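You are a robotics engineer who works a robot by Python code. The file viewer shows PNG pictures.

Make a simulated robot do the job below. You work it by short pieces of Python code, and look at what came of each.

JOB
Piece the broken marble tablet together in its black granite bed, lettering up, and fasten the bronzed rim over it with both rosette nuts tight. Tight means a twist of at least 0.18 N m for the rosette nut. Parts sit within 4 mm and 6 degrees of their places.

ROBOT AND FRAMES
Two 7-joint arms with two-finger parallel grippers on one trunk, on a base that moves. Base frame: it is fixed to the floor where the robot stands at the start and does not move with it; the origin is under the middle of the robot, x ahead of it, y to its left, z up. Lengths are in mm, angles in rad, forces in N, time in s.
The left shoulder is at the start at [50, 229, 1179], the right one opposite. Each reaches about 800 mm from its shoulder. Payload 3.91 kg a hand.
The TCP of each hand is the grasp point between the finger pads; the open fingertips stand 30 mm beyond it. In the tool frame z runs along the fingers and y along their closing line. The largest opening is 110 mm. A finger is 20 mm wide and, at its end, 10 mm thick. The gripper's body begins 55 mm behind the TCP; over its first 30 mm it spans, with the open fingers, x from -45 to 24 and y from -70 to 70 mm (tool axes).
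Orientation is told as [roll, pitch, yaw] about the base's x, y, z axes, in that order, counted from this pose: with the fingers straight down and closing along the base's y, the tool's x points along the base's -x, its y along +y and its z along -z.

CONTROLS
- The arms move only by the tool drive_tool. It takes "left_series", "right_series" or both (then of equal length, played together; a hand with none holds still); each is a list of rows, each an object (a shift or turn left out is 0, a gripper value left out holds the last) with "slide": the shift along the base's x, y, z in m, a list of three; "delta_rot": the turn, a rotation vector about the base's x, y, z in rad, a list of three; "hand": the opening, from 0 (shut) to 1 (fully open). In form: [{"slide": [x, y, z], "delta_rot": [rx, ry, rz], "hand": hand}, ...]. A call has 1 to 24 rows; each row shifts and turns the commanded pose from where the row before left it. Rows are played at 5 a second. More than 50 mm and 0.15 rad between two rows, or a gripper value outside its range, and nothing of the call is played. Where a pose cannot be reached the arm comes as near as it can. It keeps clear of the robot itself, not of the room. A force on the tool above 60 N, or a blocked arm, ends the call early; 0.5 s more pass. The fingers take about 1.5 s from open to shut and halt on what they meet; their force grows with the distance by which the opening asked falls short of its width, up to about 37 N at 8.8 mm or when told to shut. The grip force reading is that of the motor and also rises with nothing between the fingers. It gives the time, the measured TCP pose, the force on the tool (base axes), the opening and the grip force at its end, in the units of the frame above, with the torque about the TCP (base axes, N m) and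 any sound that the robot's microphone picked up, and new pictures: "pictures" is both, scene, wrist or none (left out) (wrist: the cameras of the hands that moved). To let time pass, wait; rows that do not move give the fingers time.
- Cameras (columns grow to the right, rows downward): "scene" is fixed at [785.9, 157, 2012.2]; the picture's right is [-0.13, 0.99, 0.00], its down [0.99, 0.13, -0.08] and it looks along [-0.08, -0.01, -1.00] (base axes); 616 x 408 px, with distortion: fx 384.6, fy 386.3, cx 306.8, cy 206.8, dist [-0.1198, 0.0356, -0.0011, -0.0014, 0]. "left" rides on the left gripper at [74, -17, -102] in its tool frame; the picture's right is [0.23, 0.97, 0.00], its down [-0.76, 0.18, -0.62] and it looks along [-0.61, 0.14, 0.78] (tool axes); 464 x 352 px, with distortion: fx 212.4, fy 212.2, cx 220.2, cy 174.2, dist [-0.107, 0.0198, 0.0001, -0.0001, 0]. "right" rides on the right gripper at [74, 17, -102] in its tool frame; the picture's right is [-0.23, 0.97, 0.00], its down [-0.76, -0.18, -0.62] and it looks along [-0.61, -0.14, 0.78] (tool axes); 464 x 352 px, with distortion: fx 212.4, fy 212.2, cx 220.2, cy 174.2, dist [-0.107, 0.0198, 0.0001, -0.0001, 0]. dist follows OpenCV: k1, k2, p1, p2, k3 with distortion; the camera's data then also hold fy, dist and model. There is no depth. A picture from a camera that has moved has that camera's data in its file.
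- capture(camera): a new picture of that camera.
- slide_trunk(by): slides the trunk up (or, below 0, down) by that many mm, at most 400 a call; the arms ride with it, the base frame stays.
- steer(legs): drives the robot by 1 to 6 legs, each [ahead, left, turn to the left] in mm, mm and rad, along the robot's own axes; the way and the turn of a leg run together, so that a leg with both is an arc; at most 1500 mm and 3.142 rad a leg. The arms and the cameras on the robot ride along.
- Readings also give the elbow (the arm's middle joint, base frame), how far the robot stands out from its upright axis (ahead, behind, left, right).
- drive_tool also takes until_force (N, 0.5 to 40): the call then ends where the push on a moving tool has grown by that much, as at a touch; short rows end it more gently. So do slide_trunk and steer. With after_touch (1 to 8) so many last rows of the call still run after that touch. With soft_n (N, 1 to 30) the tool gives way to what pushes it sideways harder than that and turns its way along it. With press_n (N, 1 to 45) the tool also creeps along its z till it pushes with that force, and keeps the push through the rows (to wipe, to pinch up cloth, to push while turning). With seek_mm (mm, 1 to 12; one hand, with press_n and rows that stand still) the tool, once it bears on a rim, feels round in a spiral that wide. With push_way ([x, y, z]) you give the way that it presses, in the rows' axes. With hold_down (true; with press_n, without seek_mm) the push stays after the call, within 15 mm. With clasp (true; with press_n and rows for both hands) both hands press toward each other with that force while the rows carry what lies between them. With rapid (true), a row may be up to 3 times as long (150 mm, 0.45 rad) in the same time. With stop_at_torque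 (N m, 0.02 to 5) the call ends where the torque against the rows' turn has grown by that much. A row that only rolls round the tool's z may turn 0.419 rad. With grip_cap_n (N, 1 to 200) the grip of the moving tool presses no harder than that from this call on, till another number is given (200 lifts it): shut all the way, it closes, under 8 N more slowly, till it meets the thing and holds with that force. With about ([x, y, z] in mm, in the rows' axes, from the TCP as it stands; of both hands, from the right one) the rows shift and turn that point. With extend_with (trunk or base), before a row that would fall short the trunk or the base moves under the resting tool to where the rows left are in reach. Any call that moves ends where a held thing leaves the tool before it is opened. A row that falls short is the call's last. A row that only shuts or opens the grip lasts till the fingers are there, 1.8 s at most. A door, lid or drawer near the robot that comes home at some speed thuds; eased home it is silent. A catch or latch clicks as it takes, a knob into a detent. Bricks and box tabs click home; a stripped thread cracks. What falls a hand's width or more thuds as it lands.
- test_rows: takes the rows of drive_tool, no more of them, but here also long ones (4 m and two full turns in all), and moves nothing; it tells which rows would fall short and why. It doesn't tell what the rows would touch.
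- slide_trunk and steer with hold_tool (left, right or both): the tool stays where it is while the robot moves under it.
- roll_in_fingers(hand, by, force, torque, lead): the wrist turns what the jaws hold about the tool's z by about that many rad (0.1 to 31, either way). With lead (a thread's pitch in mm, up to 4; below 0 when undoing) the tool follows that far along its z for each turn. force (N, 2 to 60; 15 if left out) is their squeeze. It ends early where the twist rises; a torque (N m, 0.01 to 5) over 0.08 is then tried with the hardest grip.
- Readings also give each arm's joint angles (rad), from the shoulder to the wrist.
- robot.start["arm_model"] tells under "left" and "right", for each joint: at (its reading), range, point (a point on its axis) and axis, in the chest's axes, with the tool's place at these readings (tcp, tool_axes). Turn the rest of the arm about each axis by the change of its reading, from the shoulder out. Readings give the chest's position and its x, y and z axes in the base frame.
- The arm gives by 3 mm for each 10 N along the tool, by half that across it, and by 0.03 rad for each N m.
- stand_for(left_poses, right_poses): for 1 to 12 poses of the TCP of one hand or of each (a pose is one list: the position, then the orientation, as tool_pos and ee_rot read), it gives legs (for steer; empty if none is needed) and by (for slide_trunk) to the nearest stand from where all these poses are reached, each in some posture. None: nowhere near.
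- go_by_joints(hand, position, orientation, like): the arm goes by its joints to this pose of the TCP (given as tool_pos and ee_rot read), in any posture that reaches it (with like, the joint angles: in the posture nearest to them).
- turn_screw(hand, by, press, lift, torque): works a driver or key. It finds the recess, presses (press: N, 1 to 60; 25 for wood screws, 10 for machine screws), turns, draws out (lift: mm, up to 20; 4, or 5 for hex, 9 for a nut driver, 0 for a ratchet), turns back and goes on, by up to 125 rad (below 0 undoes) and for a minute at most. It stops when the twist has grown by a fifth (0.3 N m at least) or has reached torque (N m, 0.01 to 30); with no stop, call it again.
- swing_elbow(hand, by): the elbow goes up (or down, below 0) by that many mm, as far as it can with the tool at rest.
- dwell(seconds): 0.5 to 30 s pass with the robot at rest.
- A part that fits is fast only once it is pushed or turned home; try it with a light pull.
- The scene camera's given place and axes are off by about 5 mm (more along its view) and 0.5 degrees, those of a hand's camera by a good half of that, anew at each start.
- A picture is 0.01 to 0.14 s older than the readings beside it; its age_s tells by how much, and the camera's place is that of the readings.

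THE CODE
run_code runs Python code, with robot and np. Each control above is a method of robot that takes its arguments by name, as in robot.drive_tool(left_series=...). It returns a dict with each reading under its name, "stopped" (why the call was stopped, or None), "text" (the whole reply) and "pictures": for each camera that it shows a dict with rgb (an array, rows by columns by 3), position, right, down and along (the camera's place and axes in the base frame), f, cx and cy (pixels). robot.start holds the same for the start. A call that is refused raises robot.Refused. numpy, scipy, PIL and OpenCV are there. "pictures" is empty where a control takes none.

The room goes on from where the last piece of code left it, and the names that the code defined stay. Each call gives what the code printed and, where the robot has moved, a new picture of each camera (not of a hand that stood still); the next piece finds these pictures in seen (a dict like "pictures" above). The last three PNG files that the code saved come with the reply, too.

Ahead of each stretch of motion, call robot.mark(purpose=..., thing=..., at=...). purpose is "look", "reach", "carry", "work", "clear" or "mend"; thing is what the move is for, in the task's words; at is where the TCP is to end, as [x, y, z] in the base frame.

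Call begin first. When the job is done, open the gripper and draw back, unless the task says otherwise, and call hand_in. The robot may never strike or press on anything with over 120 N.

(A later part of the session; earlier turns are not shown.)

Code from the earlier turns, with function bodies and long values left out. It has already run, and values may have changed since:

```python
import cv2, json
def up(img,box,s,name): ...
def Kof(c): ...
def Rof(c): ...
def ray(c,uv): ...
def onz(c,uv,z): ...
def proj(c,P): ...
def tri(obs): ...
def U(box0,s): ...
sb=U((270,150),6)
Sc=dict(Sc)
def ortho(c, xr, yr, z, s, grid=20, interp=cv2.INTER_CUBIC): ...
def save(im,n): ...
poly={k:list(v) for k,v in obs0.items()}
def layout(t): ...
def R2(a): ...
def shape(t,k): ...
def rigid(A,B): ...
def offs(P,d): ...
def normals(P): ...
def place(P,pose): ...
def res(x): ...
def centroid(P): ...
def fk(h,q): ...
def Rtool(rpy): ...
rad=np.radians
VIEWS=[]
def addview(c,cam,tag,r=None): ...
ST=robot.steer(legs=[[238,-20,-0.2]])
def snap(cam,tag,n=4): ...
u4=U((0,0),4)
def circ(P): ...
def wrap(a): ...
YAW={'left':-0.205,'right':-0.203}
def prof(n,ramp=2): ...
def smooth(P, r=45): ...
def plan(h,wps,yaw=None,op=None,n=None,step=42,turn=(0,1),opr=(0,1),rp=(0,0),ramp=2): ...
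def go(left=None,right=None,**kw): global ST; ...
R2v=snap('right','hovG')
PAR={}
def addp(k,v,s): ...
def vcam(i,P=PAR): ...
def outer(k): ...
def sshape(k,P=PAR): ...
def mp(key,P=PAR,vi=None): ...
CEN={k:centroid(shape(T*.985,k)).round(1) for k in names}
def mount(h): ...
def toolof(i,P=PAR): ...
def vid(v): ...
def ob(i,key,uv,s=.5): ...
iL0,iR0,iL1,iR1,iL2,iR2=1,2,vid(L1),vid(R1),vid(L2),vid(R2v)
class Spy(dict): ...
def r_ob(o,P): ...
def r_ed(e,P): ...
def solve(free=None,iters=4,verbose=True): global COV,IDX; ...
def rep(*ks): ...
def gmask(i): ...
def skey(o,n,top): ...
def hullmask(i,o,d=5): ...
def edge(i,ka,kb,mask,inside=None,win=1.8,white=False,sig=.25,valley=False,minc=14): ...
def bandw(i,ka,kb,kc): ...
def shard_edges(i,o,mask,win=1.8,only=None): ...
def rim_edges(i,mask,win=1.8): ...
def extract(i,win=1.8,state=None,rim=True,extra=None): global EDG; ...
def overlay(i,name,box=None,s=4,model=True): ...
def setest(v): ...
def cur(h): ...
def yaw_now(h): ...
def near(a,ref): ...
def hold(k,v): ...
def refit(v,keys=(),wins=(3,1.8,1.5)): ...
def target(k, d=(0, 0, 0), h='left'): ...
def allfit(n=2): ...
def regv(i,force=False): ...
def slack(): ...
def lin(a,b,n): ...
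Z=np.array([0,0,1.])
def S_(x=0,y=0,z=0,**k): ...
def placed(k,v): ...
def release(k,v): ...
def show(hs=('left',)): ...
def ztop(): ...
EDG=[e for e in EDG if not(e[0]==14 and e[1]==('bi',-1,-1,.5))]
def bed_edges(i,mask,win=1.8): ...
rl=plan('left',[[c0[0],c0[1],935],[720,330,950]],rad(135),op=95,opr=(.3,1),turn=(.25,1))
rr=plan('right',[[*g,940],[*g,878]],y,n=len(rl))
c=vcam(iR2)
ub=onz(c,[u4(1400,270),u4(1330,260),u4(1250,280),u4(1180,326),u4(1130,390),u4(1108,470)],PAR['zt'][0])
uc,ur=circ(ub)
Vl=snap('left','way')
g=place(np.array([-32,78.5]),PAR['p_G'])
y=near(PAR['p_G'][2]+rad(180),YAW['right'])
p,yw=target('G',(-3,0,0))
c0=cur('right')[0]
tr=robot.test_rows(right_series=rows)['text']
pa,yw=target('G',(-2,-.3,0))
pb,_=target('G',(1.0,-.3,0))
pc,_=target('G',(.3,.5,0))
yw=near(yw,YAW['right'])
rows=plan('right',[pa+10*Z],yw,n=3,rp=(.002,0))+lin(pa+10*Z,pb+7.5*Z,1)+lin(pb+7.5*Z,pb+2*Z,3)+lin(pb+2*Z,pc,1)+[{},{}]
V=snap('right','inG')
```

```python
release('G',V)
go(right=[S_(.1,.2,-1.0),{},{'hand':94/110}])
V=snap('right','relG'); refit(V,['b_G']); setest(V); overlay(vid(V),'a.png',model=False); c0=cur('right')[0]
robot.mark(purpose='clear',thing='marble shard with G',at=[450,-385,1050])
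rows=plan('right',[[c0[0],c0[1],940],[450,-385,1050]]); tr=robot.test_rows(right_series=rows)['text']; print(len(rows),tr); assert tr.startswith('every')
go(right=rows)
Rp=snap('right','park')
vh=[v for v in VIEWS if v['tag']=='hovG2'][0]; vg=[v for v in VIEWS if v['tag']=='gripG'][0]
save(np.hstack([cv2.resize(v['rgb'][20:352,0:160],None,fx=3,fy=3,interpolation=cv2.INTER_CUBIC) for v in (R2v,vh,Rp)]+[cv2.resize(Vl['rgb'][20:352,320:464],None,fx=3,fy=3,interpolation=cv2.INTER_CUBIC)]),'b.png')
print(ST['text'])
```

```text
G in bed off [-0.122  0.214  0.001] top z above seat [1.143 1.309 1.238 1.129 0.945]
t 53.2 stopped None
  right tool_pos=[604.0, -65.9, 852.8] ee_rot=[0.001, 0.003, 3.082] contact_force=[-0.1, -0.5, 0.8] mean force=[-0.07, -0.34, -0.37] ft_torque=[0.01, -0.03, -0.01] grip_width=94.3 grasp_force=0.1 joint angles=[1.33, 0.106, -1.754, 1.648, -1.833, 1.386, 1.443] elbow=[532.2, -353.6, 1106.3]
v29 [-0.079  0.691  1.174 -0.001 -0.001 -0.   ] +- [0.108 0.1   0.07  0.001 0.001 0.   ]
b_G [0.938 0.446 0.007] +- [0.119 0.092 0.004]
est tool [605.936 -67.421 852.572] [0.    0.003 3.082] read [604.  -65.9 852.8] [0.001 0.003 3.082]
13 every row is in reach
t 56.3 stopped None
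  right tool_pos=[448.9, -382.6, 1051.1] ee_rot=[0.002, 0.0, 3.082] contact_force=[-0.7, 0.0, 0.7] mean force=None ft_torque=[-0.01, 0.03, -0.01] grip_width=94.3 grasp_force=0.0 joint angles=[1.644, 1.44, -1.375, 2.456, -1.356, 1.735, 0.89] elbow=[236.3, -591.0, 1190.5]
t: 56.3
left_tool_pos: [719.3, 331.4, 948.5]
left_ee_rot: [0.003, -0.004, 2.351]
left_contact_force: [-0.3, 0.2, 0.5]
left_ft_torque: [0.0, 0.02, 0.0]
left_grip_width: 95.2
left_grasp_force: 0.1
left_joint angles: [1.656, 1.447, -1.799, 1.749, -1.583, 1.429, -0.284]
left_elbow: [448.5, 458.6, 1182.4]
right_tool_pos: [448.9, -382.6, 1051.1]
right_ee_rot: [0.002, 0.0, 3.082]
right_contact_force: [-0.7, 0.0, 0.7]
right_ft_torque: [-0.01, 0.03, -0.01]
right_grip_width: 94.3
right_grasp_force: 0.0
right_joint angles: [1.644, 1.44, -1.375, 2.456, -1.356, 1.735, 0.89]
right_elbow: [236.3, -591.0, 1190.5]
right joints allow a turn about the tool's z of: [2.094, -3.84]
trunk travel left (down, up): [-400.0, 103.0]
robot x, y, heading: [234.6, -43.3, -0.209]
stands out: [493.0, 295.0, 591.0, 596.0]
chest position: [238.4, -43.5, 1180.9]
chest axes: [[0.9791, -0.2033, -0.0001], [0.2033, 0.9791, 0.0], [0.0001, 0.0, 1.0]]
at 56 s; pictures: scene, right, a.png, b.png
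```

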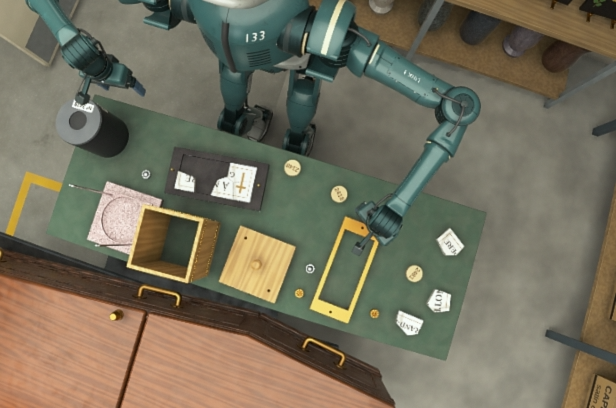

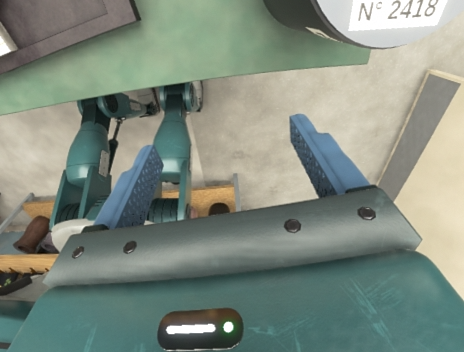

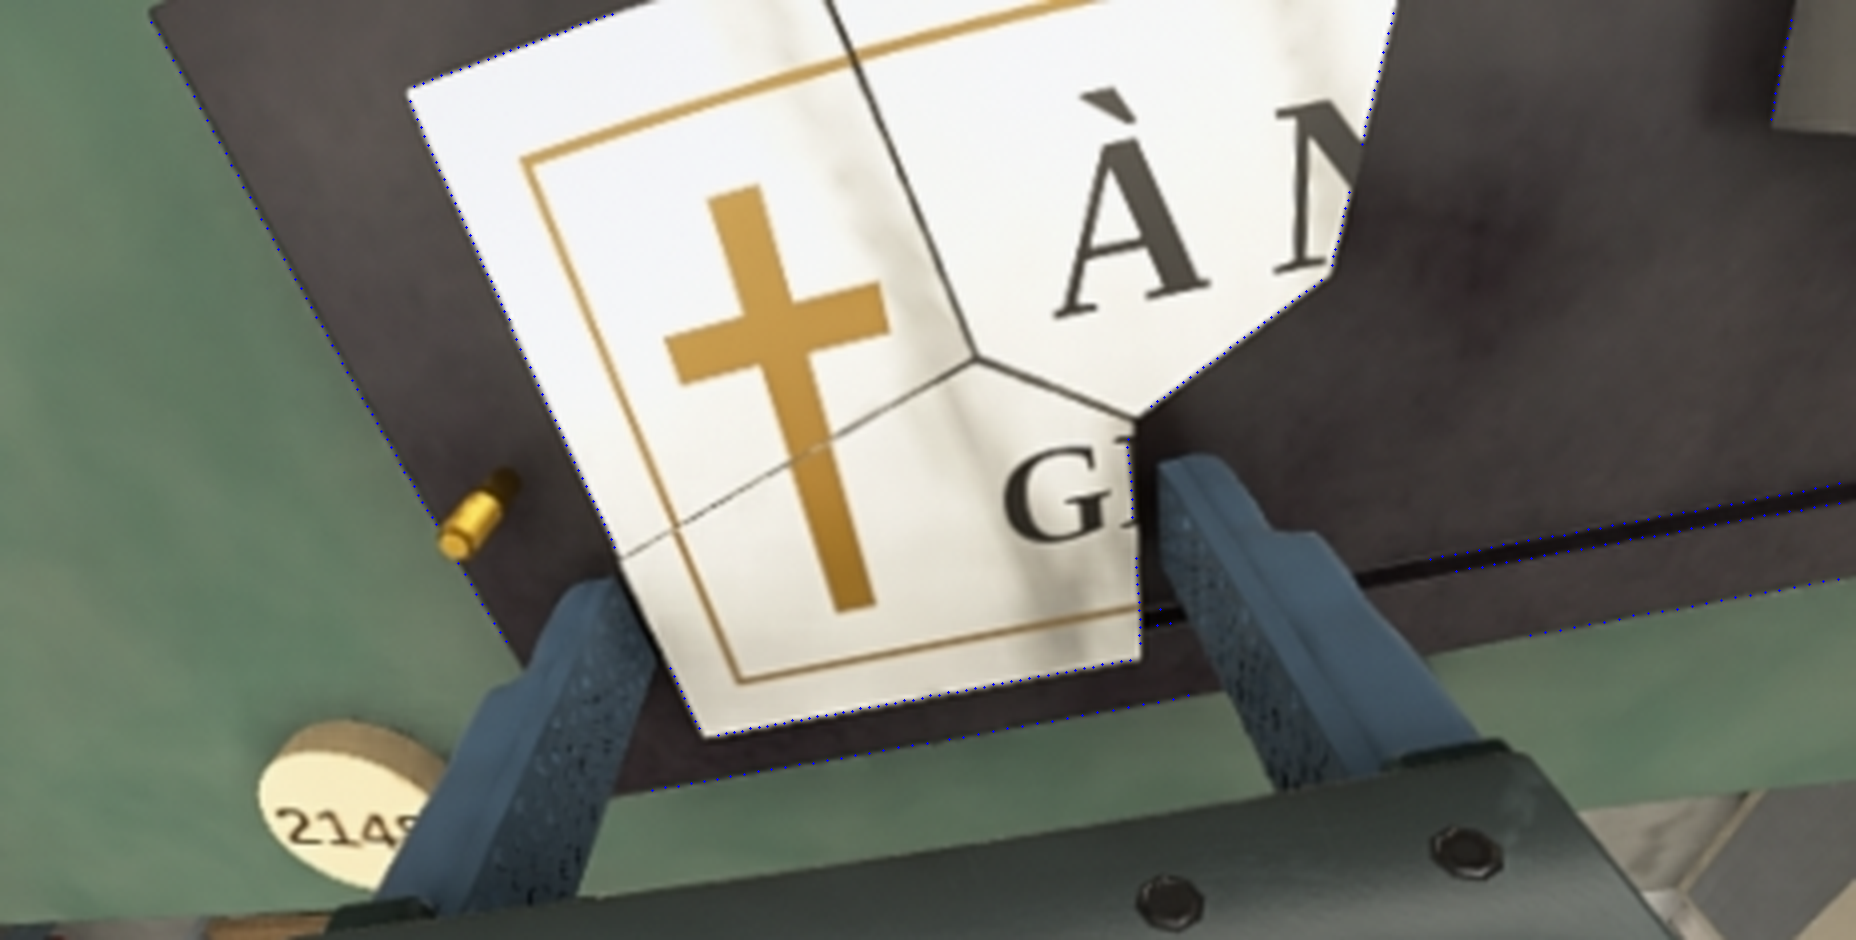

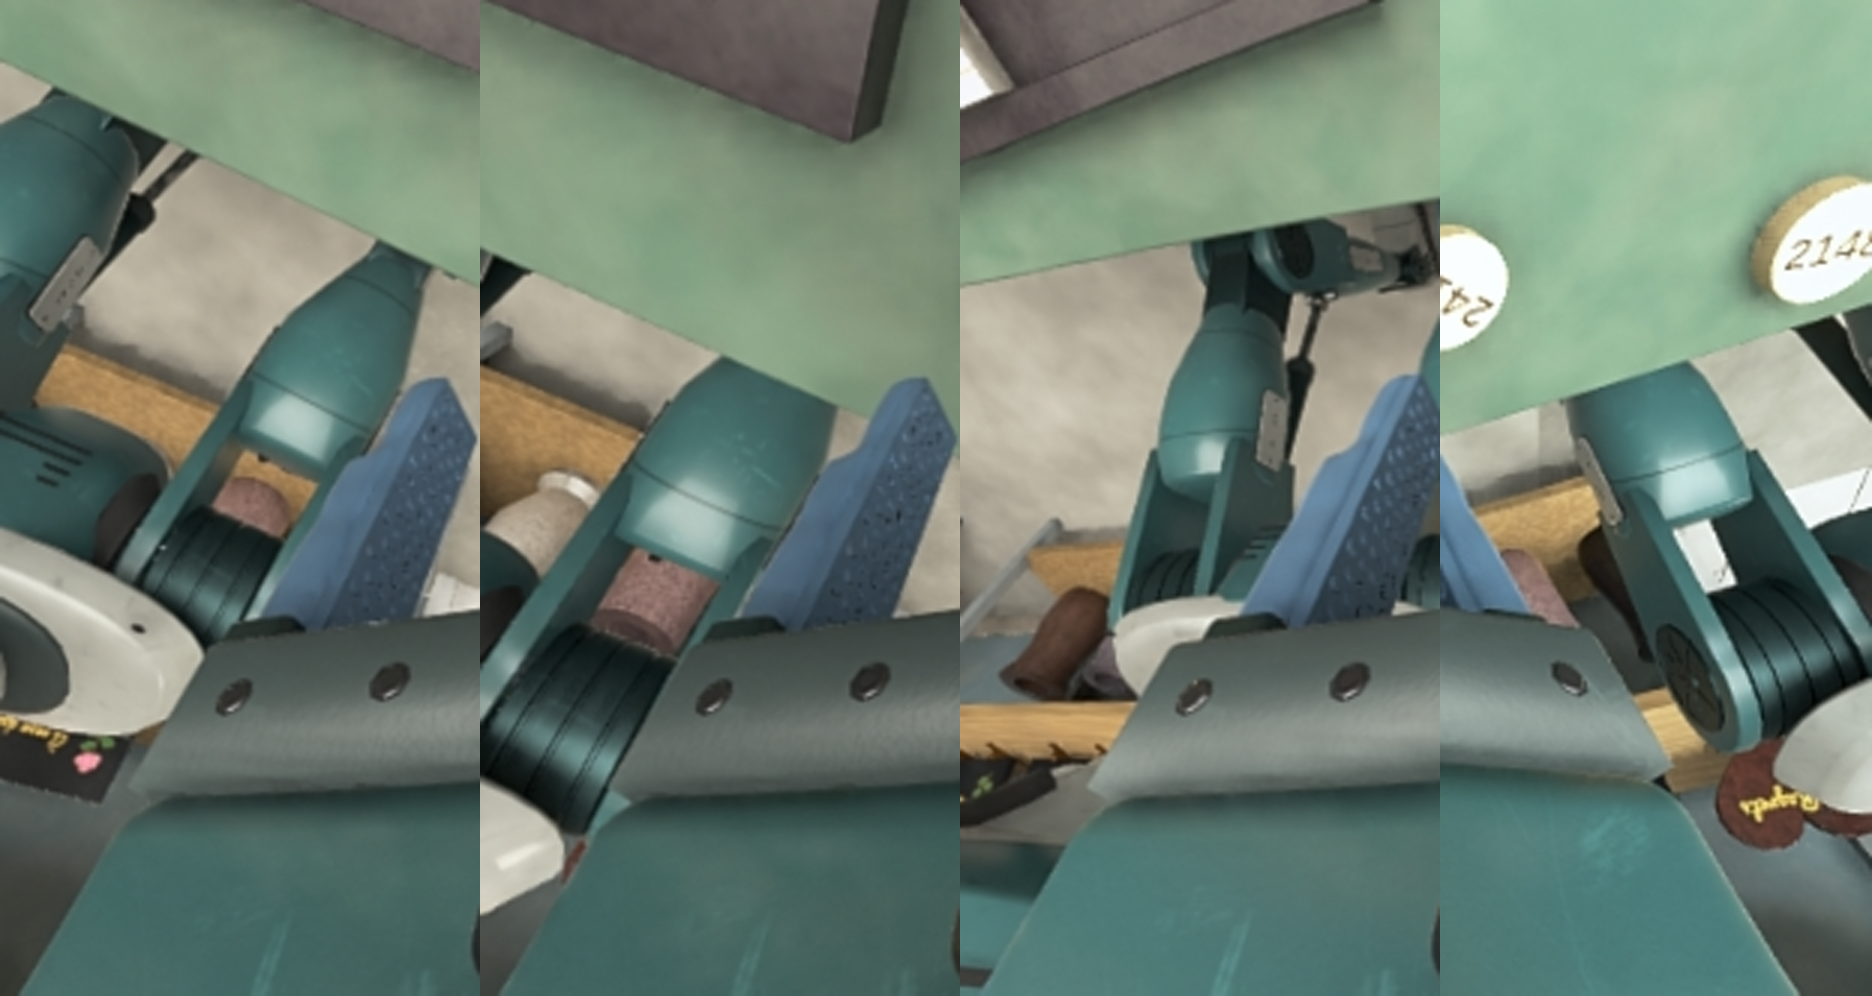

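```python
ch=np.array(ST['chest position']); Rc=np.array(ST['chest axes'])
def rel(P): return np.r_[(Rc@(P-ch))[:2],P[2]].round(0)
cl=vcam(vid(Vl)); cp=vcam(vid(Rp))
for n,o in {'Lhip':[(cp,(68,220)),(cl,(428,237))],'Lthigh':[(cp,(78,180)),(cl,(405,185))],'Rhip':[(vcam(iR2),(70,212)),(vcam(vid(vh)),(37,260)),(cp,(166,212))],'Rthigh':[(vcam(iR2),(100,165)),(vcam(vid(vh)),(68,200)),(cp,(174,172))],'Lknee':[(cp,(92,105)),(dict(Sc),(296,142))]}.items():
    P,r=tri(o); print(n,rel(P),r)
e=np.vstack([onz(cp,[(5,113.5),(80,100),(250,74.5),(365,64)],798.4),onz(cl,[(310,166),(440,128)],798.4)]); print(e)
co=np.polyfit(e[:,1],e[:,0],1); print(co,np.arctan(co[0]),co[1]*np.cos(np.arctan(co[0])))
for k in('OTT','ERE','AND'): print(k,place(CEN[k],PAR['p_'+k]),np.degrees(PAR['p_'+k][2]))
```

```text
Lhip [-35. 137. 815.] [array([ 0.24, -0.72]), array([0.21, 0.91])]
Lthigh [ 20. 133. 710.] [array([ 0.43, -2.26]), array([0.36, 2.72])]
Rhip [ -25. -135.  814.] [array([ 1.87, -0.66]), array([-2.37,  0.19]), array([0.22, 0.55])]
Rthigh [   5. -135.  692.] [array([-0.95,  1.5 ]), array([ 3.64, -0.34]), array([-2.01, -0.37])]
Lknee [149. 141. 493.] [array([0.16, 0.44]), array([-0.09,  0.37])]
[[ 510.168   24.093  798.4  ]
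 [ 480.464 -138.781  798.4  ]
 [ 432.034 -427.983  798.4  ]
 [ 402.391 -610.484  798.4  ]
 [ 553.976  274.366  798.4  ]
 [ 518.631   85.517  798.4  ]]
[  0.171 505.522] 0.16913813778843065 498.30810453947305
OTT [921.038 595.437] 90.84254898949315
ERE [737.799 609.257] -44.87071139352337
AND [998.739 506.891] -15.593536088902864
at 56 s; pictures: none, as the robot has not moved
```

```python
robot.mark(purpose='reach',thing='marble shard with OT (step toward the far shards)',at=[929,592,836])
ST=robot.steer(legs=[[-5,186,-0.505]]); YAW['left']-=.505; YAW['right']-=.505; show(('left','right')); print(ST['chest position'],ST['robot x, y, heading'])
Vs2=snap('left','s2'); refit(Vs2); setest(Vs2); overlay(vid(Vs2),'a.png',model=False)
for k in('OTT','ERE','AND'): print(k,dict(zip(poly[k],sshape(k).round(1).tolist())),CEN[k])
```

```text
t 58.6 stopped None
  left tool_pos=[914.4, 213.5, 948.2] ee_rot=[0.003, -0.003, 1.844] contact_force=[0.1, 0.0, 0.3] mean force=None ft_torque=[-0.03, -0.02, -0.02] grip_width=95.2 grasp_force=0.1 joint angles=[1.656, 1.447, -1.799, 1.749, -1.583, 1.431, -0.284] elbow=[742.5, 455.5, 1182.4]
  right tool_pos=[332.5, -279.1, 1051.0] ee_rot=[0.004, -0.002, 2.575] contact_force=[-0.2, -0.2, 0.5] mean force=None ft_torque=[0.01, -0.01, 0.02] grip_width=94.3 grasp_force=0.0 joint angles=[1.644, 1.438, -1.375, 2.457, -1.358, 1.735, 0.894] elbow=[45.9, -357.6, 1189.8]
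[312.3, 120.9, 1181.6] [312.4, 121.9, -0.716]
v31 [ 0.605  0.995  0.346 -0.001 -0.001 -0.   ] +- [0.226 0.247 0.292 0.001 0.001 0.001]
est tool [916.011 214.2   948.121] [ 0.003 -0.003  1.844] read [914.4 213.5 948.2] [ 0.003 -0.003  1.844]
OTT {'T2': [55.2, -4.5], 'T3': [55.2, -55.5], 'V5': [10.3, -64.0], 'V4': [-17.3, -42.4], 'V3': [5.4, 6.9]} [ 23.  -29.8]
ERE {'B2': [-55.2, -48.3], 'V4': [-18.1, -43.1], 'V5': [9.6, -64.8], 'R1': [-0.6, -120.4], 'BR': [-55.2, -120.4]} [-26.6 -82. ]
AND {'B1': [-55.2, 36.1], 'V2': [-10.6, 35.6], 'V3': [4.5, 7.5], 'V4': [-18.3, -42.0], 'B2': [-55.2, -47.2]} [-30.5  -1.9]
at 59 s; pictures: scene, right, left, a.png
```

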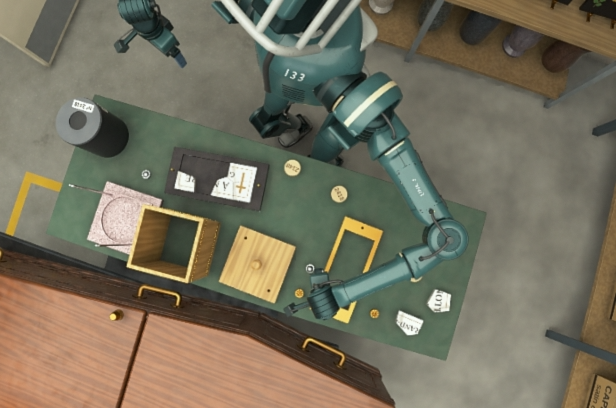

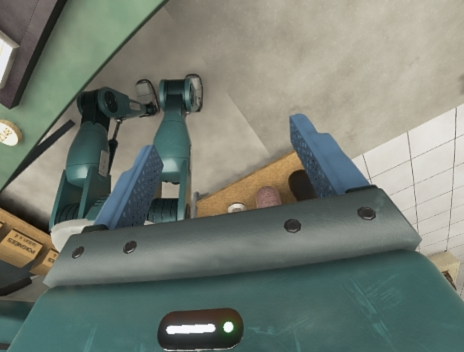

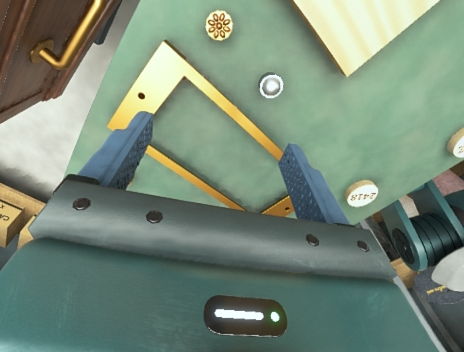

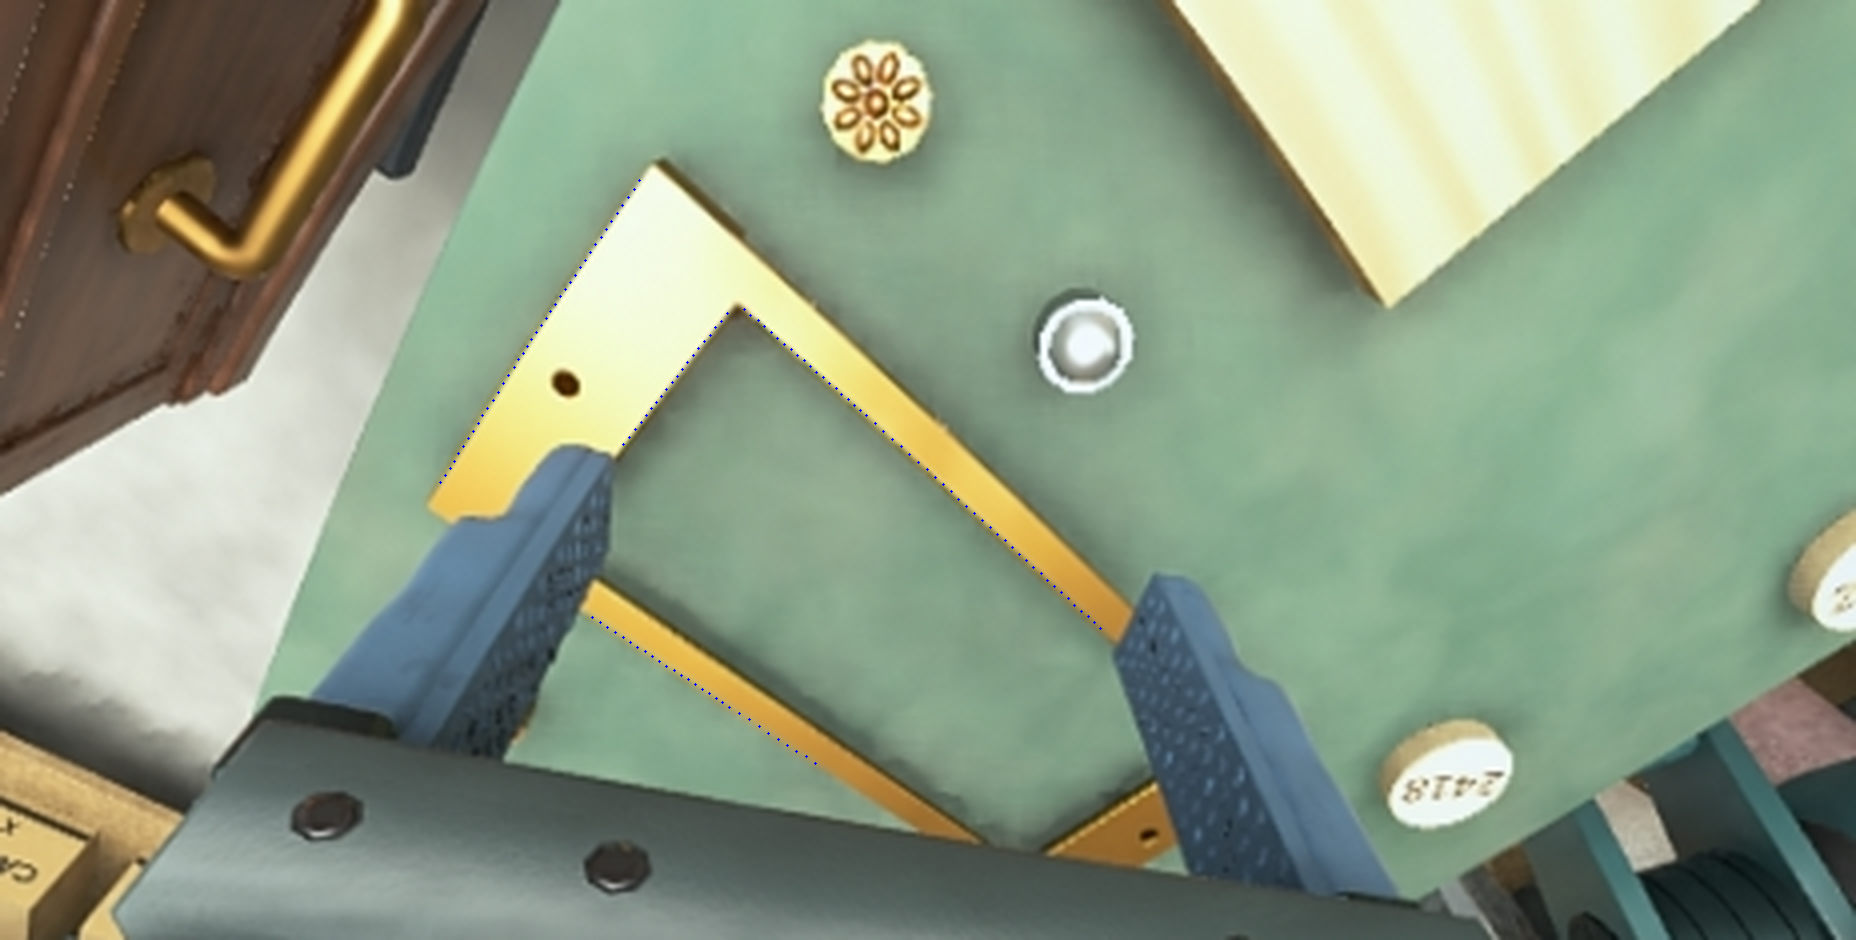

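```python
ob(vid(Vs2),('rh',-1),u4(566,383),.4); addp('nut1',[953,156,815],20); addp('nut2',[985,395,815],20)
ob(vid(Vs2),('f','nut1'),u4(877,102),.3); ob(iL1,('f','nut1'),u4(888,636),.5); ob(0,('f','nut1'),sb(175,860),.4); ob(iR1,('f','nut1'),u4(1667,547),.6); ob(0,('f','nut2'),sb(627,982),.4); ob(iL1,('f','nut2'),u4(1343,701),.7)
g=place(np.array([19,-40.]),PAR['p_OTT']); y=near(PAR['p_OTT'][2]+rad(90),3.1); print(g,y)
robot.mark(purpose='reach',thing='marble shard with OT',at=[float(g[0]),float(g[1]),836.])
rows=plan('left',[[g[0],g[1]-25,920],[*g,875]],y); tr=robot.test_rows(left_series=rows)['text']; print(len(rows),tr); assert tr.startswith('every')
go(left=rows+[{}])
V=snap('left','hovOTT'); refit(V,['p_OTT','p_AND','p_ERE']); solve(iters=3); extract(vid(V),1.6); solve(iters=2); setest(V); overlay(vid(V),'a.png'); rep('T','gap','zt','th')
```

```text
[931.296 591.588] 3.1562979075657998
12 every row is in reach
t 61.5 stopped None
  left tool_pos=[932.3, 593.3, 874.7] ee_rot=[0.001, -0.005, -3.123] contact_force=[1.5, -0.1, -0.9] mean force=None ft_torque=[0.01, 0.01, 0.0] grip_width=95.2 grasp_force=0.0 joint angles=[1.66, 1.806, -2.084, 0.976, -1.337, 1.211, -0.141] elbow=[658.4, 528.1, 1166.2]
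v32 [-0.251  1.363 -0.487 -0.001 -0.001 -0.003] +- [0.187 0.174 0.185 0.001 0.001 0.001]
p_OTT [891.639 572.362   1.582] +- [0.174 0.198 0.004]
p_AND [1028.739  500.993   -0.275] +- [0.174 0.183 0.003]
p_ERE [814.502 648.604  -0.783] +- [0.457 0.831 0.009]
rms 0.62 604
  out 24 ('s', 'G', 'V2', 1)  [-3.1 -2. ]
  out 21 ('bi', 1, 1, 0.5) ('bi', 1, -1, 0.5) [3.6 3.5 3.3]
  out 26 ('bi', -1, -1, 1) ('bi', -1, 1, 1) [-3.8 -4.5]
rms 0.62 604
  out 24 ('s', 'G', 'V2', 1)  [-3.1 -2. ]
  out 21 ('bi', 1, 1, 0.5) ('bi', 1, -1, 0.5) [3.6 3.5 3.3]
  out 26 ('bi', -1, -1, 1) ('bi', -1, 1, 1) [-3.8 -4.5]
est tool [933.576 592.7   874.586] [ 0.002 -0.003 -3.124] read [932.3 593.3 874.7] [ 0.001 -0.005 -3.123]
T [240.31  110.224  68.028  -4.07  -55.904  36.576 -47.239 -14.629  -0.137   3.983  57.599 -10.433  35.995   4.985   7.404 -17.965 -42.308  10.107 -64.373] +- [0.576 0.226 0.226 0.143 0.233 0.204 0.33  0.093 0.129 0.08  0.219 0.091 0.187 0.089 0.136 0.207 0.336 0.153 0.236]
gap [0.52] +- [0.103]
zt [798.545] +- [0.296]
th [15.465] +- [0.058]
at 62 s; pictures: scene, left, a.png
```

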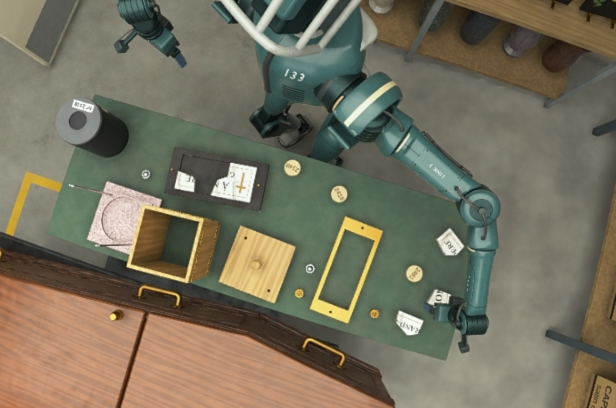

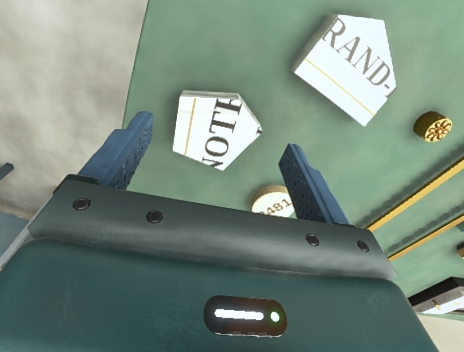

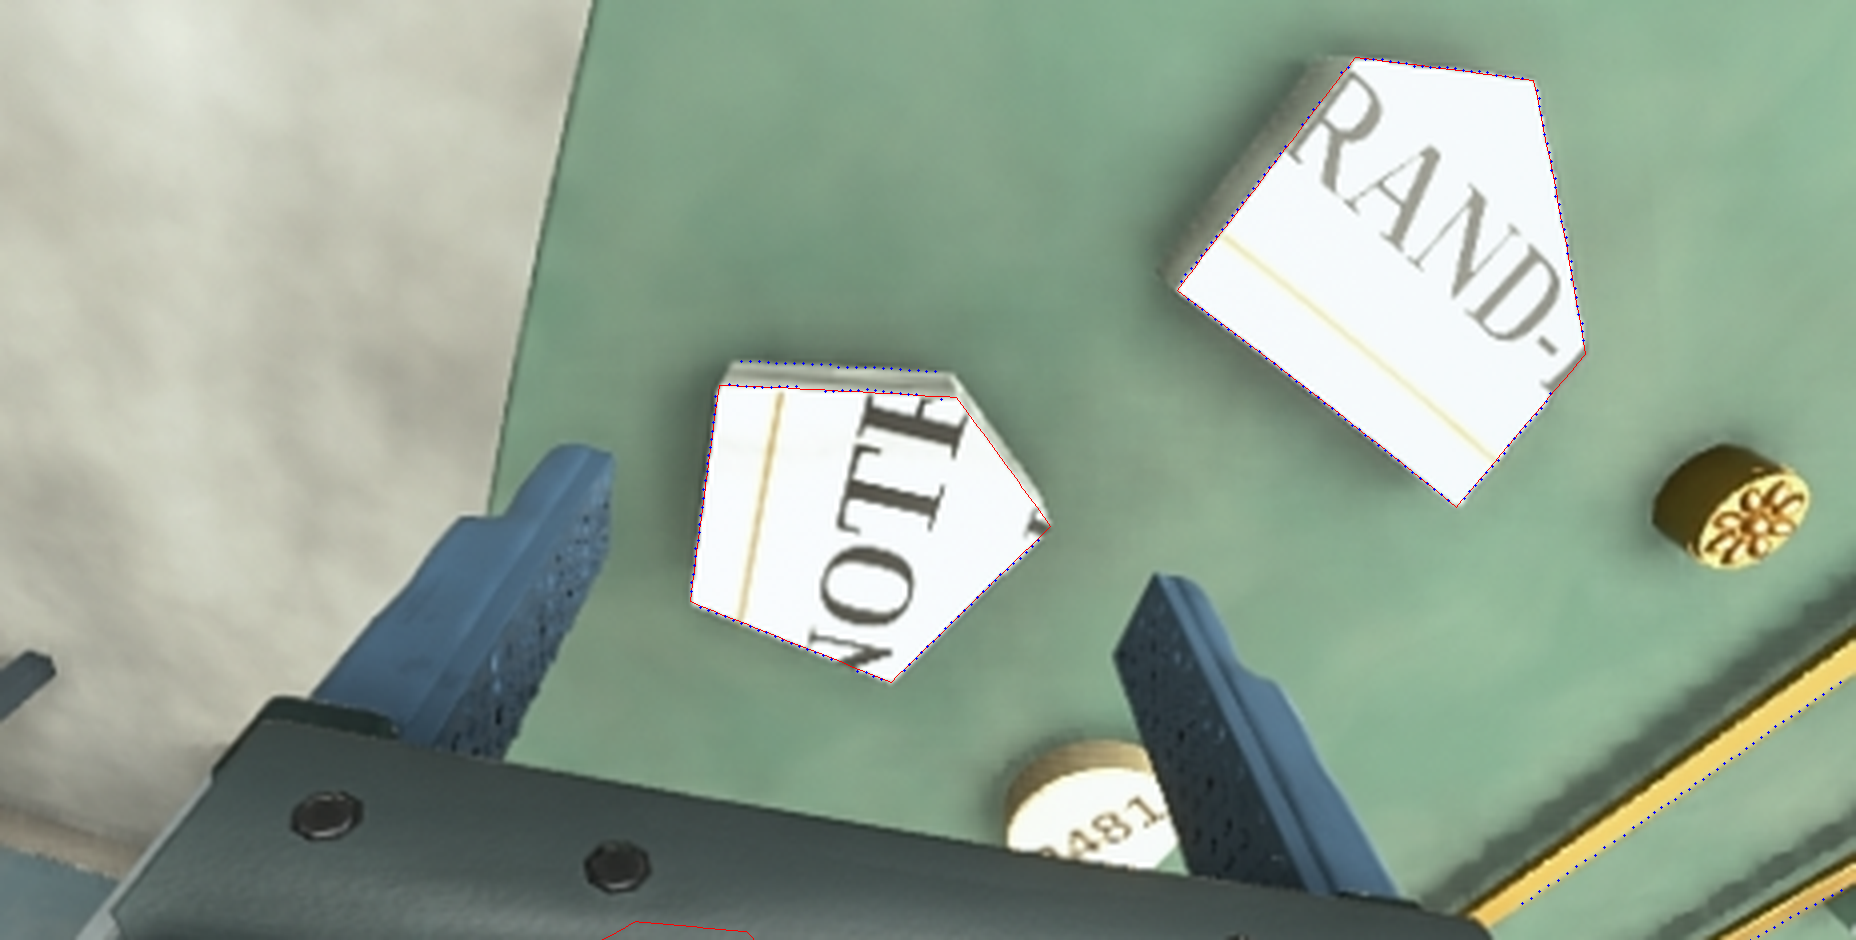

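```python
ob(vid(V),('f','nut2'),u4(1754,523),.4)
EDG=[e for e in EDG if not((e[0]==21 and e[1]==('bi',1,1,.5)) or (e[0]==26 and e[1][0]=='bi'))]
g=place(np.array([19,-40.]),PAR['p_OTT']); y=near(PAR['p_OTT'][2]+rad(90),YAW['left'])
go(left=plan('left',[[*g,855],[*g,ztop()+22.3]],y,step=20)+[{}]+[{'hand':0}])
V=snap('left','gripOTT'); hold('OTT',V); setest(V); overlay(vid(V),'a.png')
assert 68<ST['left_grip_width']<74
p,yw=target('OTT',(-7,0,0)); yw=near(yw,1.5); print(p,yw); c0=cur('left')[0]
robot.mark(purpose='carry',thing='marble shard with OT',at=[float(x) for x in p])
rows=plan('left',[[c0[0],c0[1]-3,920],[665,-20,920],[p[0],p[1]+5,918],[p[0],p[1],p[2]+24]],yw,turn=(.04,.75),step=46); tr=robot.test_rows(left_series=rows)['text']; print(len(rows),tr)
assert tr.startswith('every')
go(left=(rows+[{},{}])[:24])
V=snap('left','overOTT'); refit(V); solve(iters=3); setest(V); placed('OTT',V); overlay(vid(V),'b.png'); rep('b_A','b_RE','b_G','b_X')
```

```text
t 63.5 stopped None
  left tool_pos=[930.9, 591.8, 835.6] ee_rot=[0.0, 0.007, -3.133] contact_force=[0.2, -0.1, 0.3] mean force=[-0.19, -0.22, -0.3] ft_torque=[-0.02, -0.03, 0.01] grip_width=71.6 grasp_force=36.5 joint angles=[1.662, 1.744, -2.297, 0.93, -1.166, 1.059, -0.195] elbow=[673.9, 519.2, 1163.4]
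v33 [-1.197 -0.954 -0.269 -0.    -0.    -0.001] +- [0.116 0.127 0.138 0.001 0.001 0.001]
h_OTT [ 10.113  -3.608  -1.566 -22.026   0.006  -0.001] +- [0.13  0.116 0.005 0.235 0.003 0.004]
est tool [931.004 592.128 835.881] [-0.     0.007 -3.134] read [930.9 591.8 835.6] [ 0.     0.007 -3.133]
[ 642.11  -188.027  852.047] 1.5100919497712697
23 every row is in reach
t 68.7 stopped None
  left tool_pos=[638.7, -187.8, 875.9] ee_rot=[-0.002, -0.005, 1.514] contact_force=[-1.2, -0.1, -2.1] mean force=None ft_torque=[-0.03, 0.02, -0.01] grip_width=71.6 grasp_force=36.6 joint angles=[1.408, 0.15, -1.73, 1.431, -1.709, 1.375, 0.393] elbow=[749.8, 80.8, 1127.5]
v34 [-0.464 -0.401 -0.114  0.     0.    -0.001] +- [0.135 0.128 0.094 0.001 0.001 0.001]
rms 0.57 629
  out 24 ('s', 'G', 'V2', 1)  [-3.  -1.9]
est tool [ 639.788 -189.547  875.331] [-0.003 -0.004  1.514] read [ 638.7 -187.8  875.9] [-0.002 -0.005  1.514]
OTT in bed off [-9.086 -1.639  0.004] top z above seat [23.724 23.29  23.091 23.2   23.681]
b_A [0.694 0.207 0.004] +- [0.116 0.175 0.003]
b_RE [ 0.28  -0.418 -0.002] +- [0.122 0.301 0.002]
b_G [0.75  0.586 0.007] +- [0.167 0.274 0.004]
b_X [0.151 0.244 0.005] +- [0.117 0.288 0.002]
at 69 s; pictures: scene, left, a.png, b.png
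```

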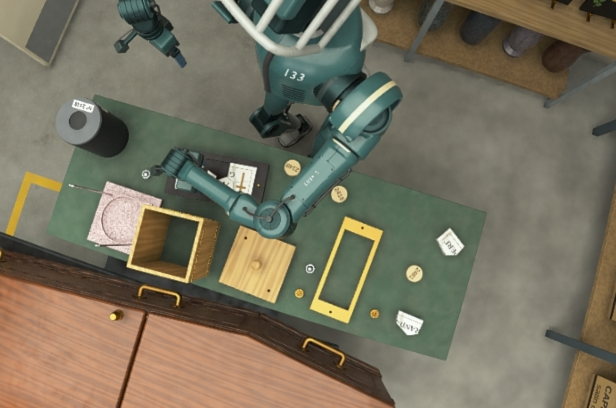

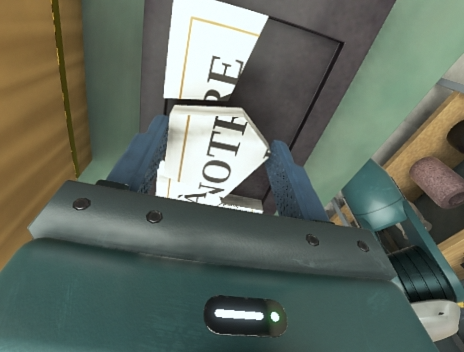

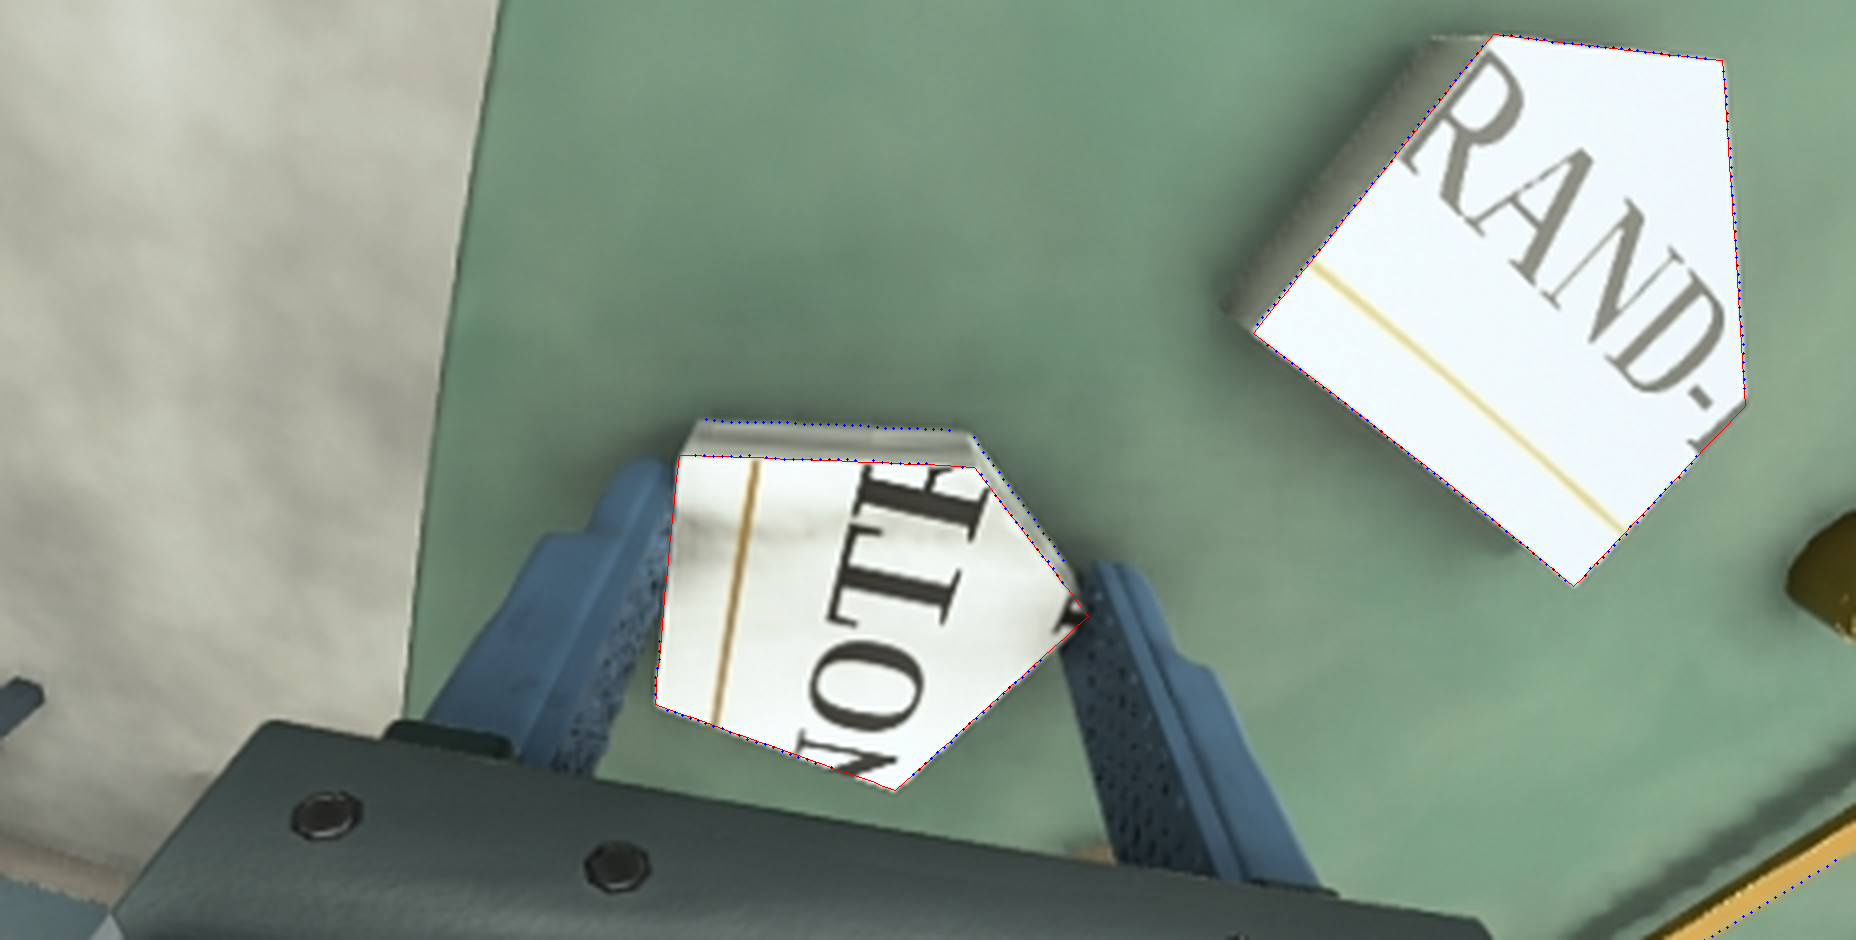

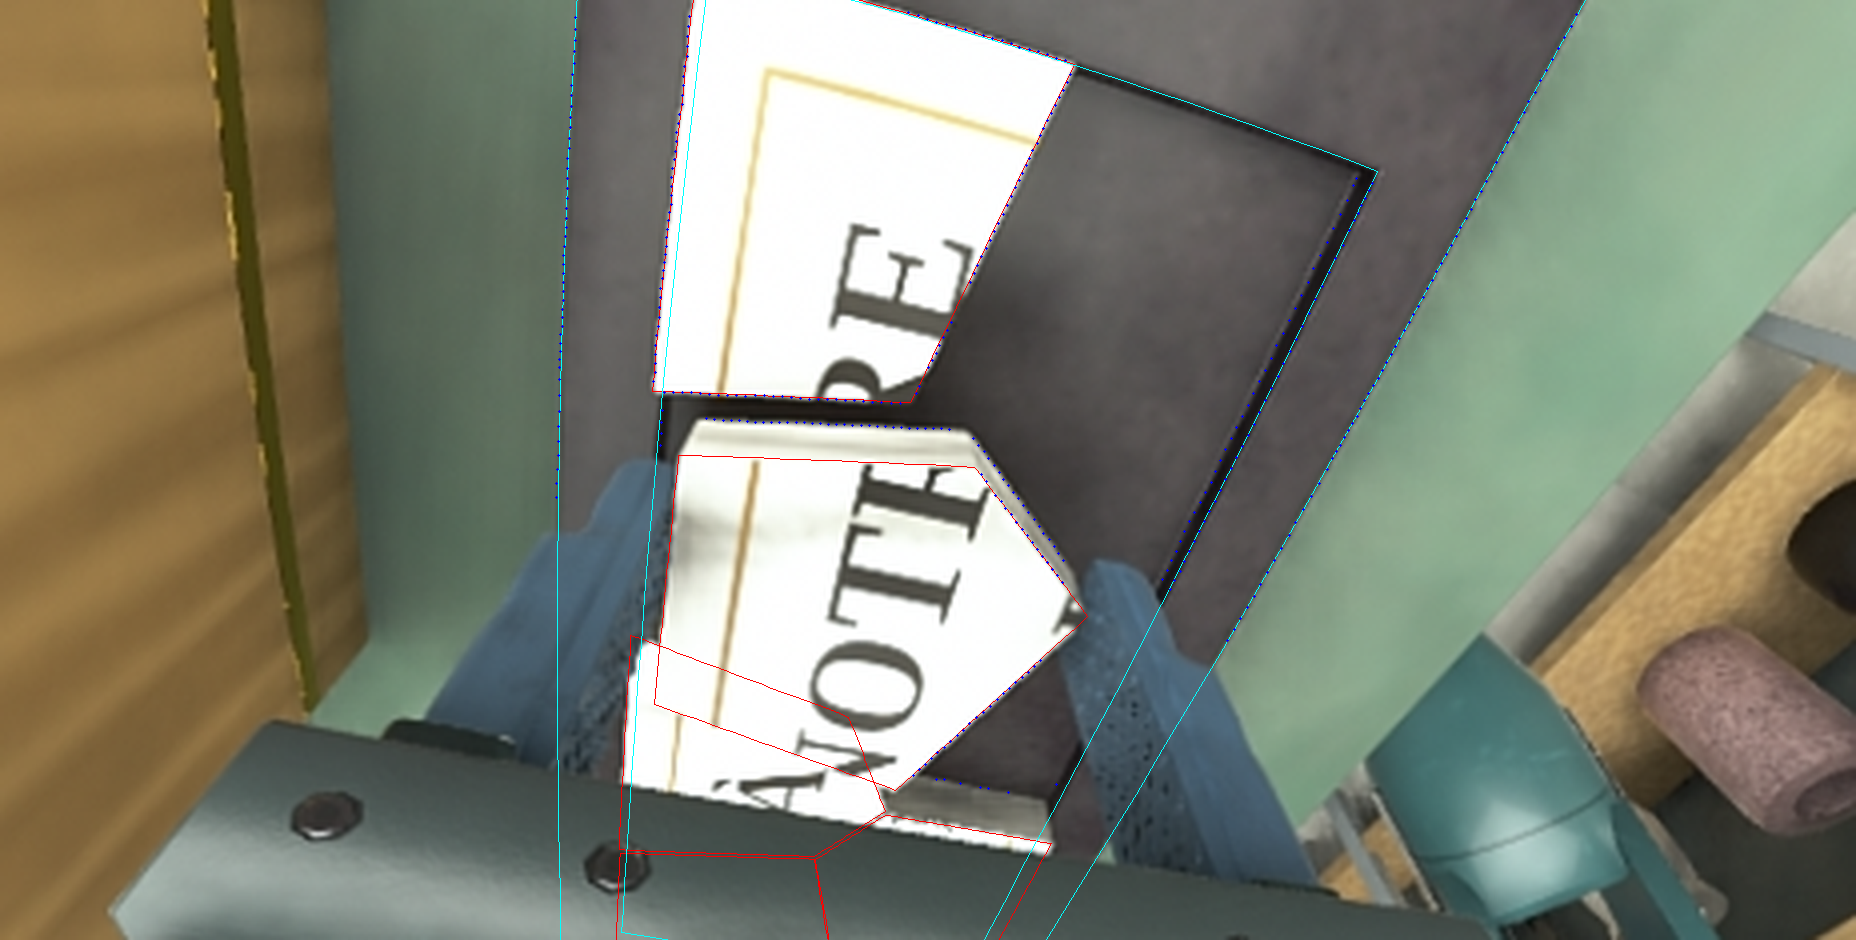

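```python
p1,yw=target('OTT',(-6.5,-.1,0)); p2,_=target('OTT',(1.0,-.1,0)); yw=near(yw,YAW['left'])
rows=plan('left',[p1+18*Z,p1+2*Z],yw,n=4,turn=(0,.5))+lin(p1+2*Z,p2+.3*Z,3)+[{},{}]
go(left=rows,until_force=9)
V=snap('left','inOTT'); refit(V); setest(V); placed('OTT',V); overlay(vid(V),'a.png',(110,0,380,220),6,model=False)
```

```text
t 70.8 stopped None
  left tool_pos=[649.5, -189.0, 853.5] ee_rot=[0.008, -0.004, 1.508] contact_force=[-2.8, 0.0, -0.9] mean force=[-2.37, -0.87, -0.48] ft_torque=[0.0, 0.05, 0.1] grip_width=71.6 grasp_force=36.8 joint angles=[1.37, 0.155, -1.744, 1.384, -1.723, 1.337, 0.34] elbow=[747.0, 86.8, 1117.1]
v35 [-0.013  0.03   0.842 -0.001 -0.    -0.   ] +- [0.112 0.119 0.083 0.001 0.001 0.001]
est tool [ 649.501 -188.885  853.333] [ 0.009 -0.003  1.508] read [ 649.5 -189.   853.5] [ 0.008 -0.004  1.508]
OTT in bed off [ 0.382 -0.481 -0.002] top z above seat [1.269 0.895 1.228 1.629 1.791]
at 71 s; pictures: scene, left, a.png
```

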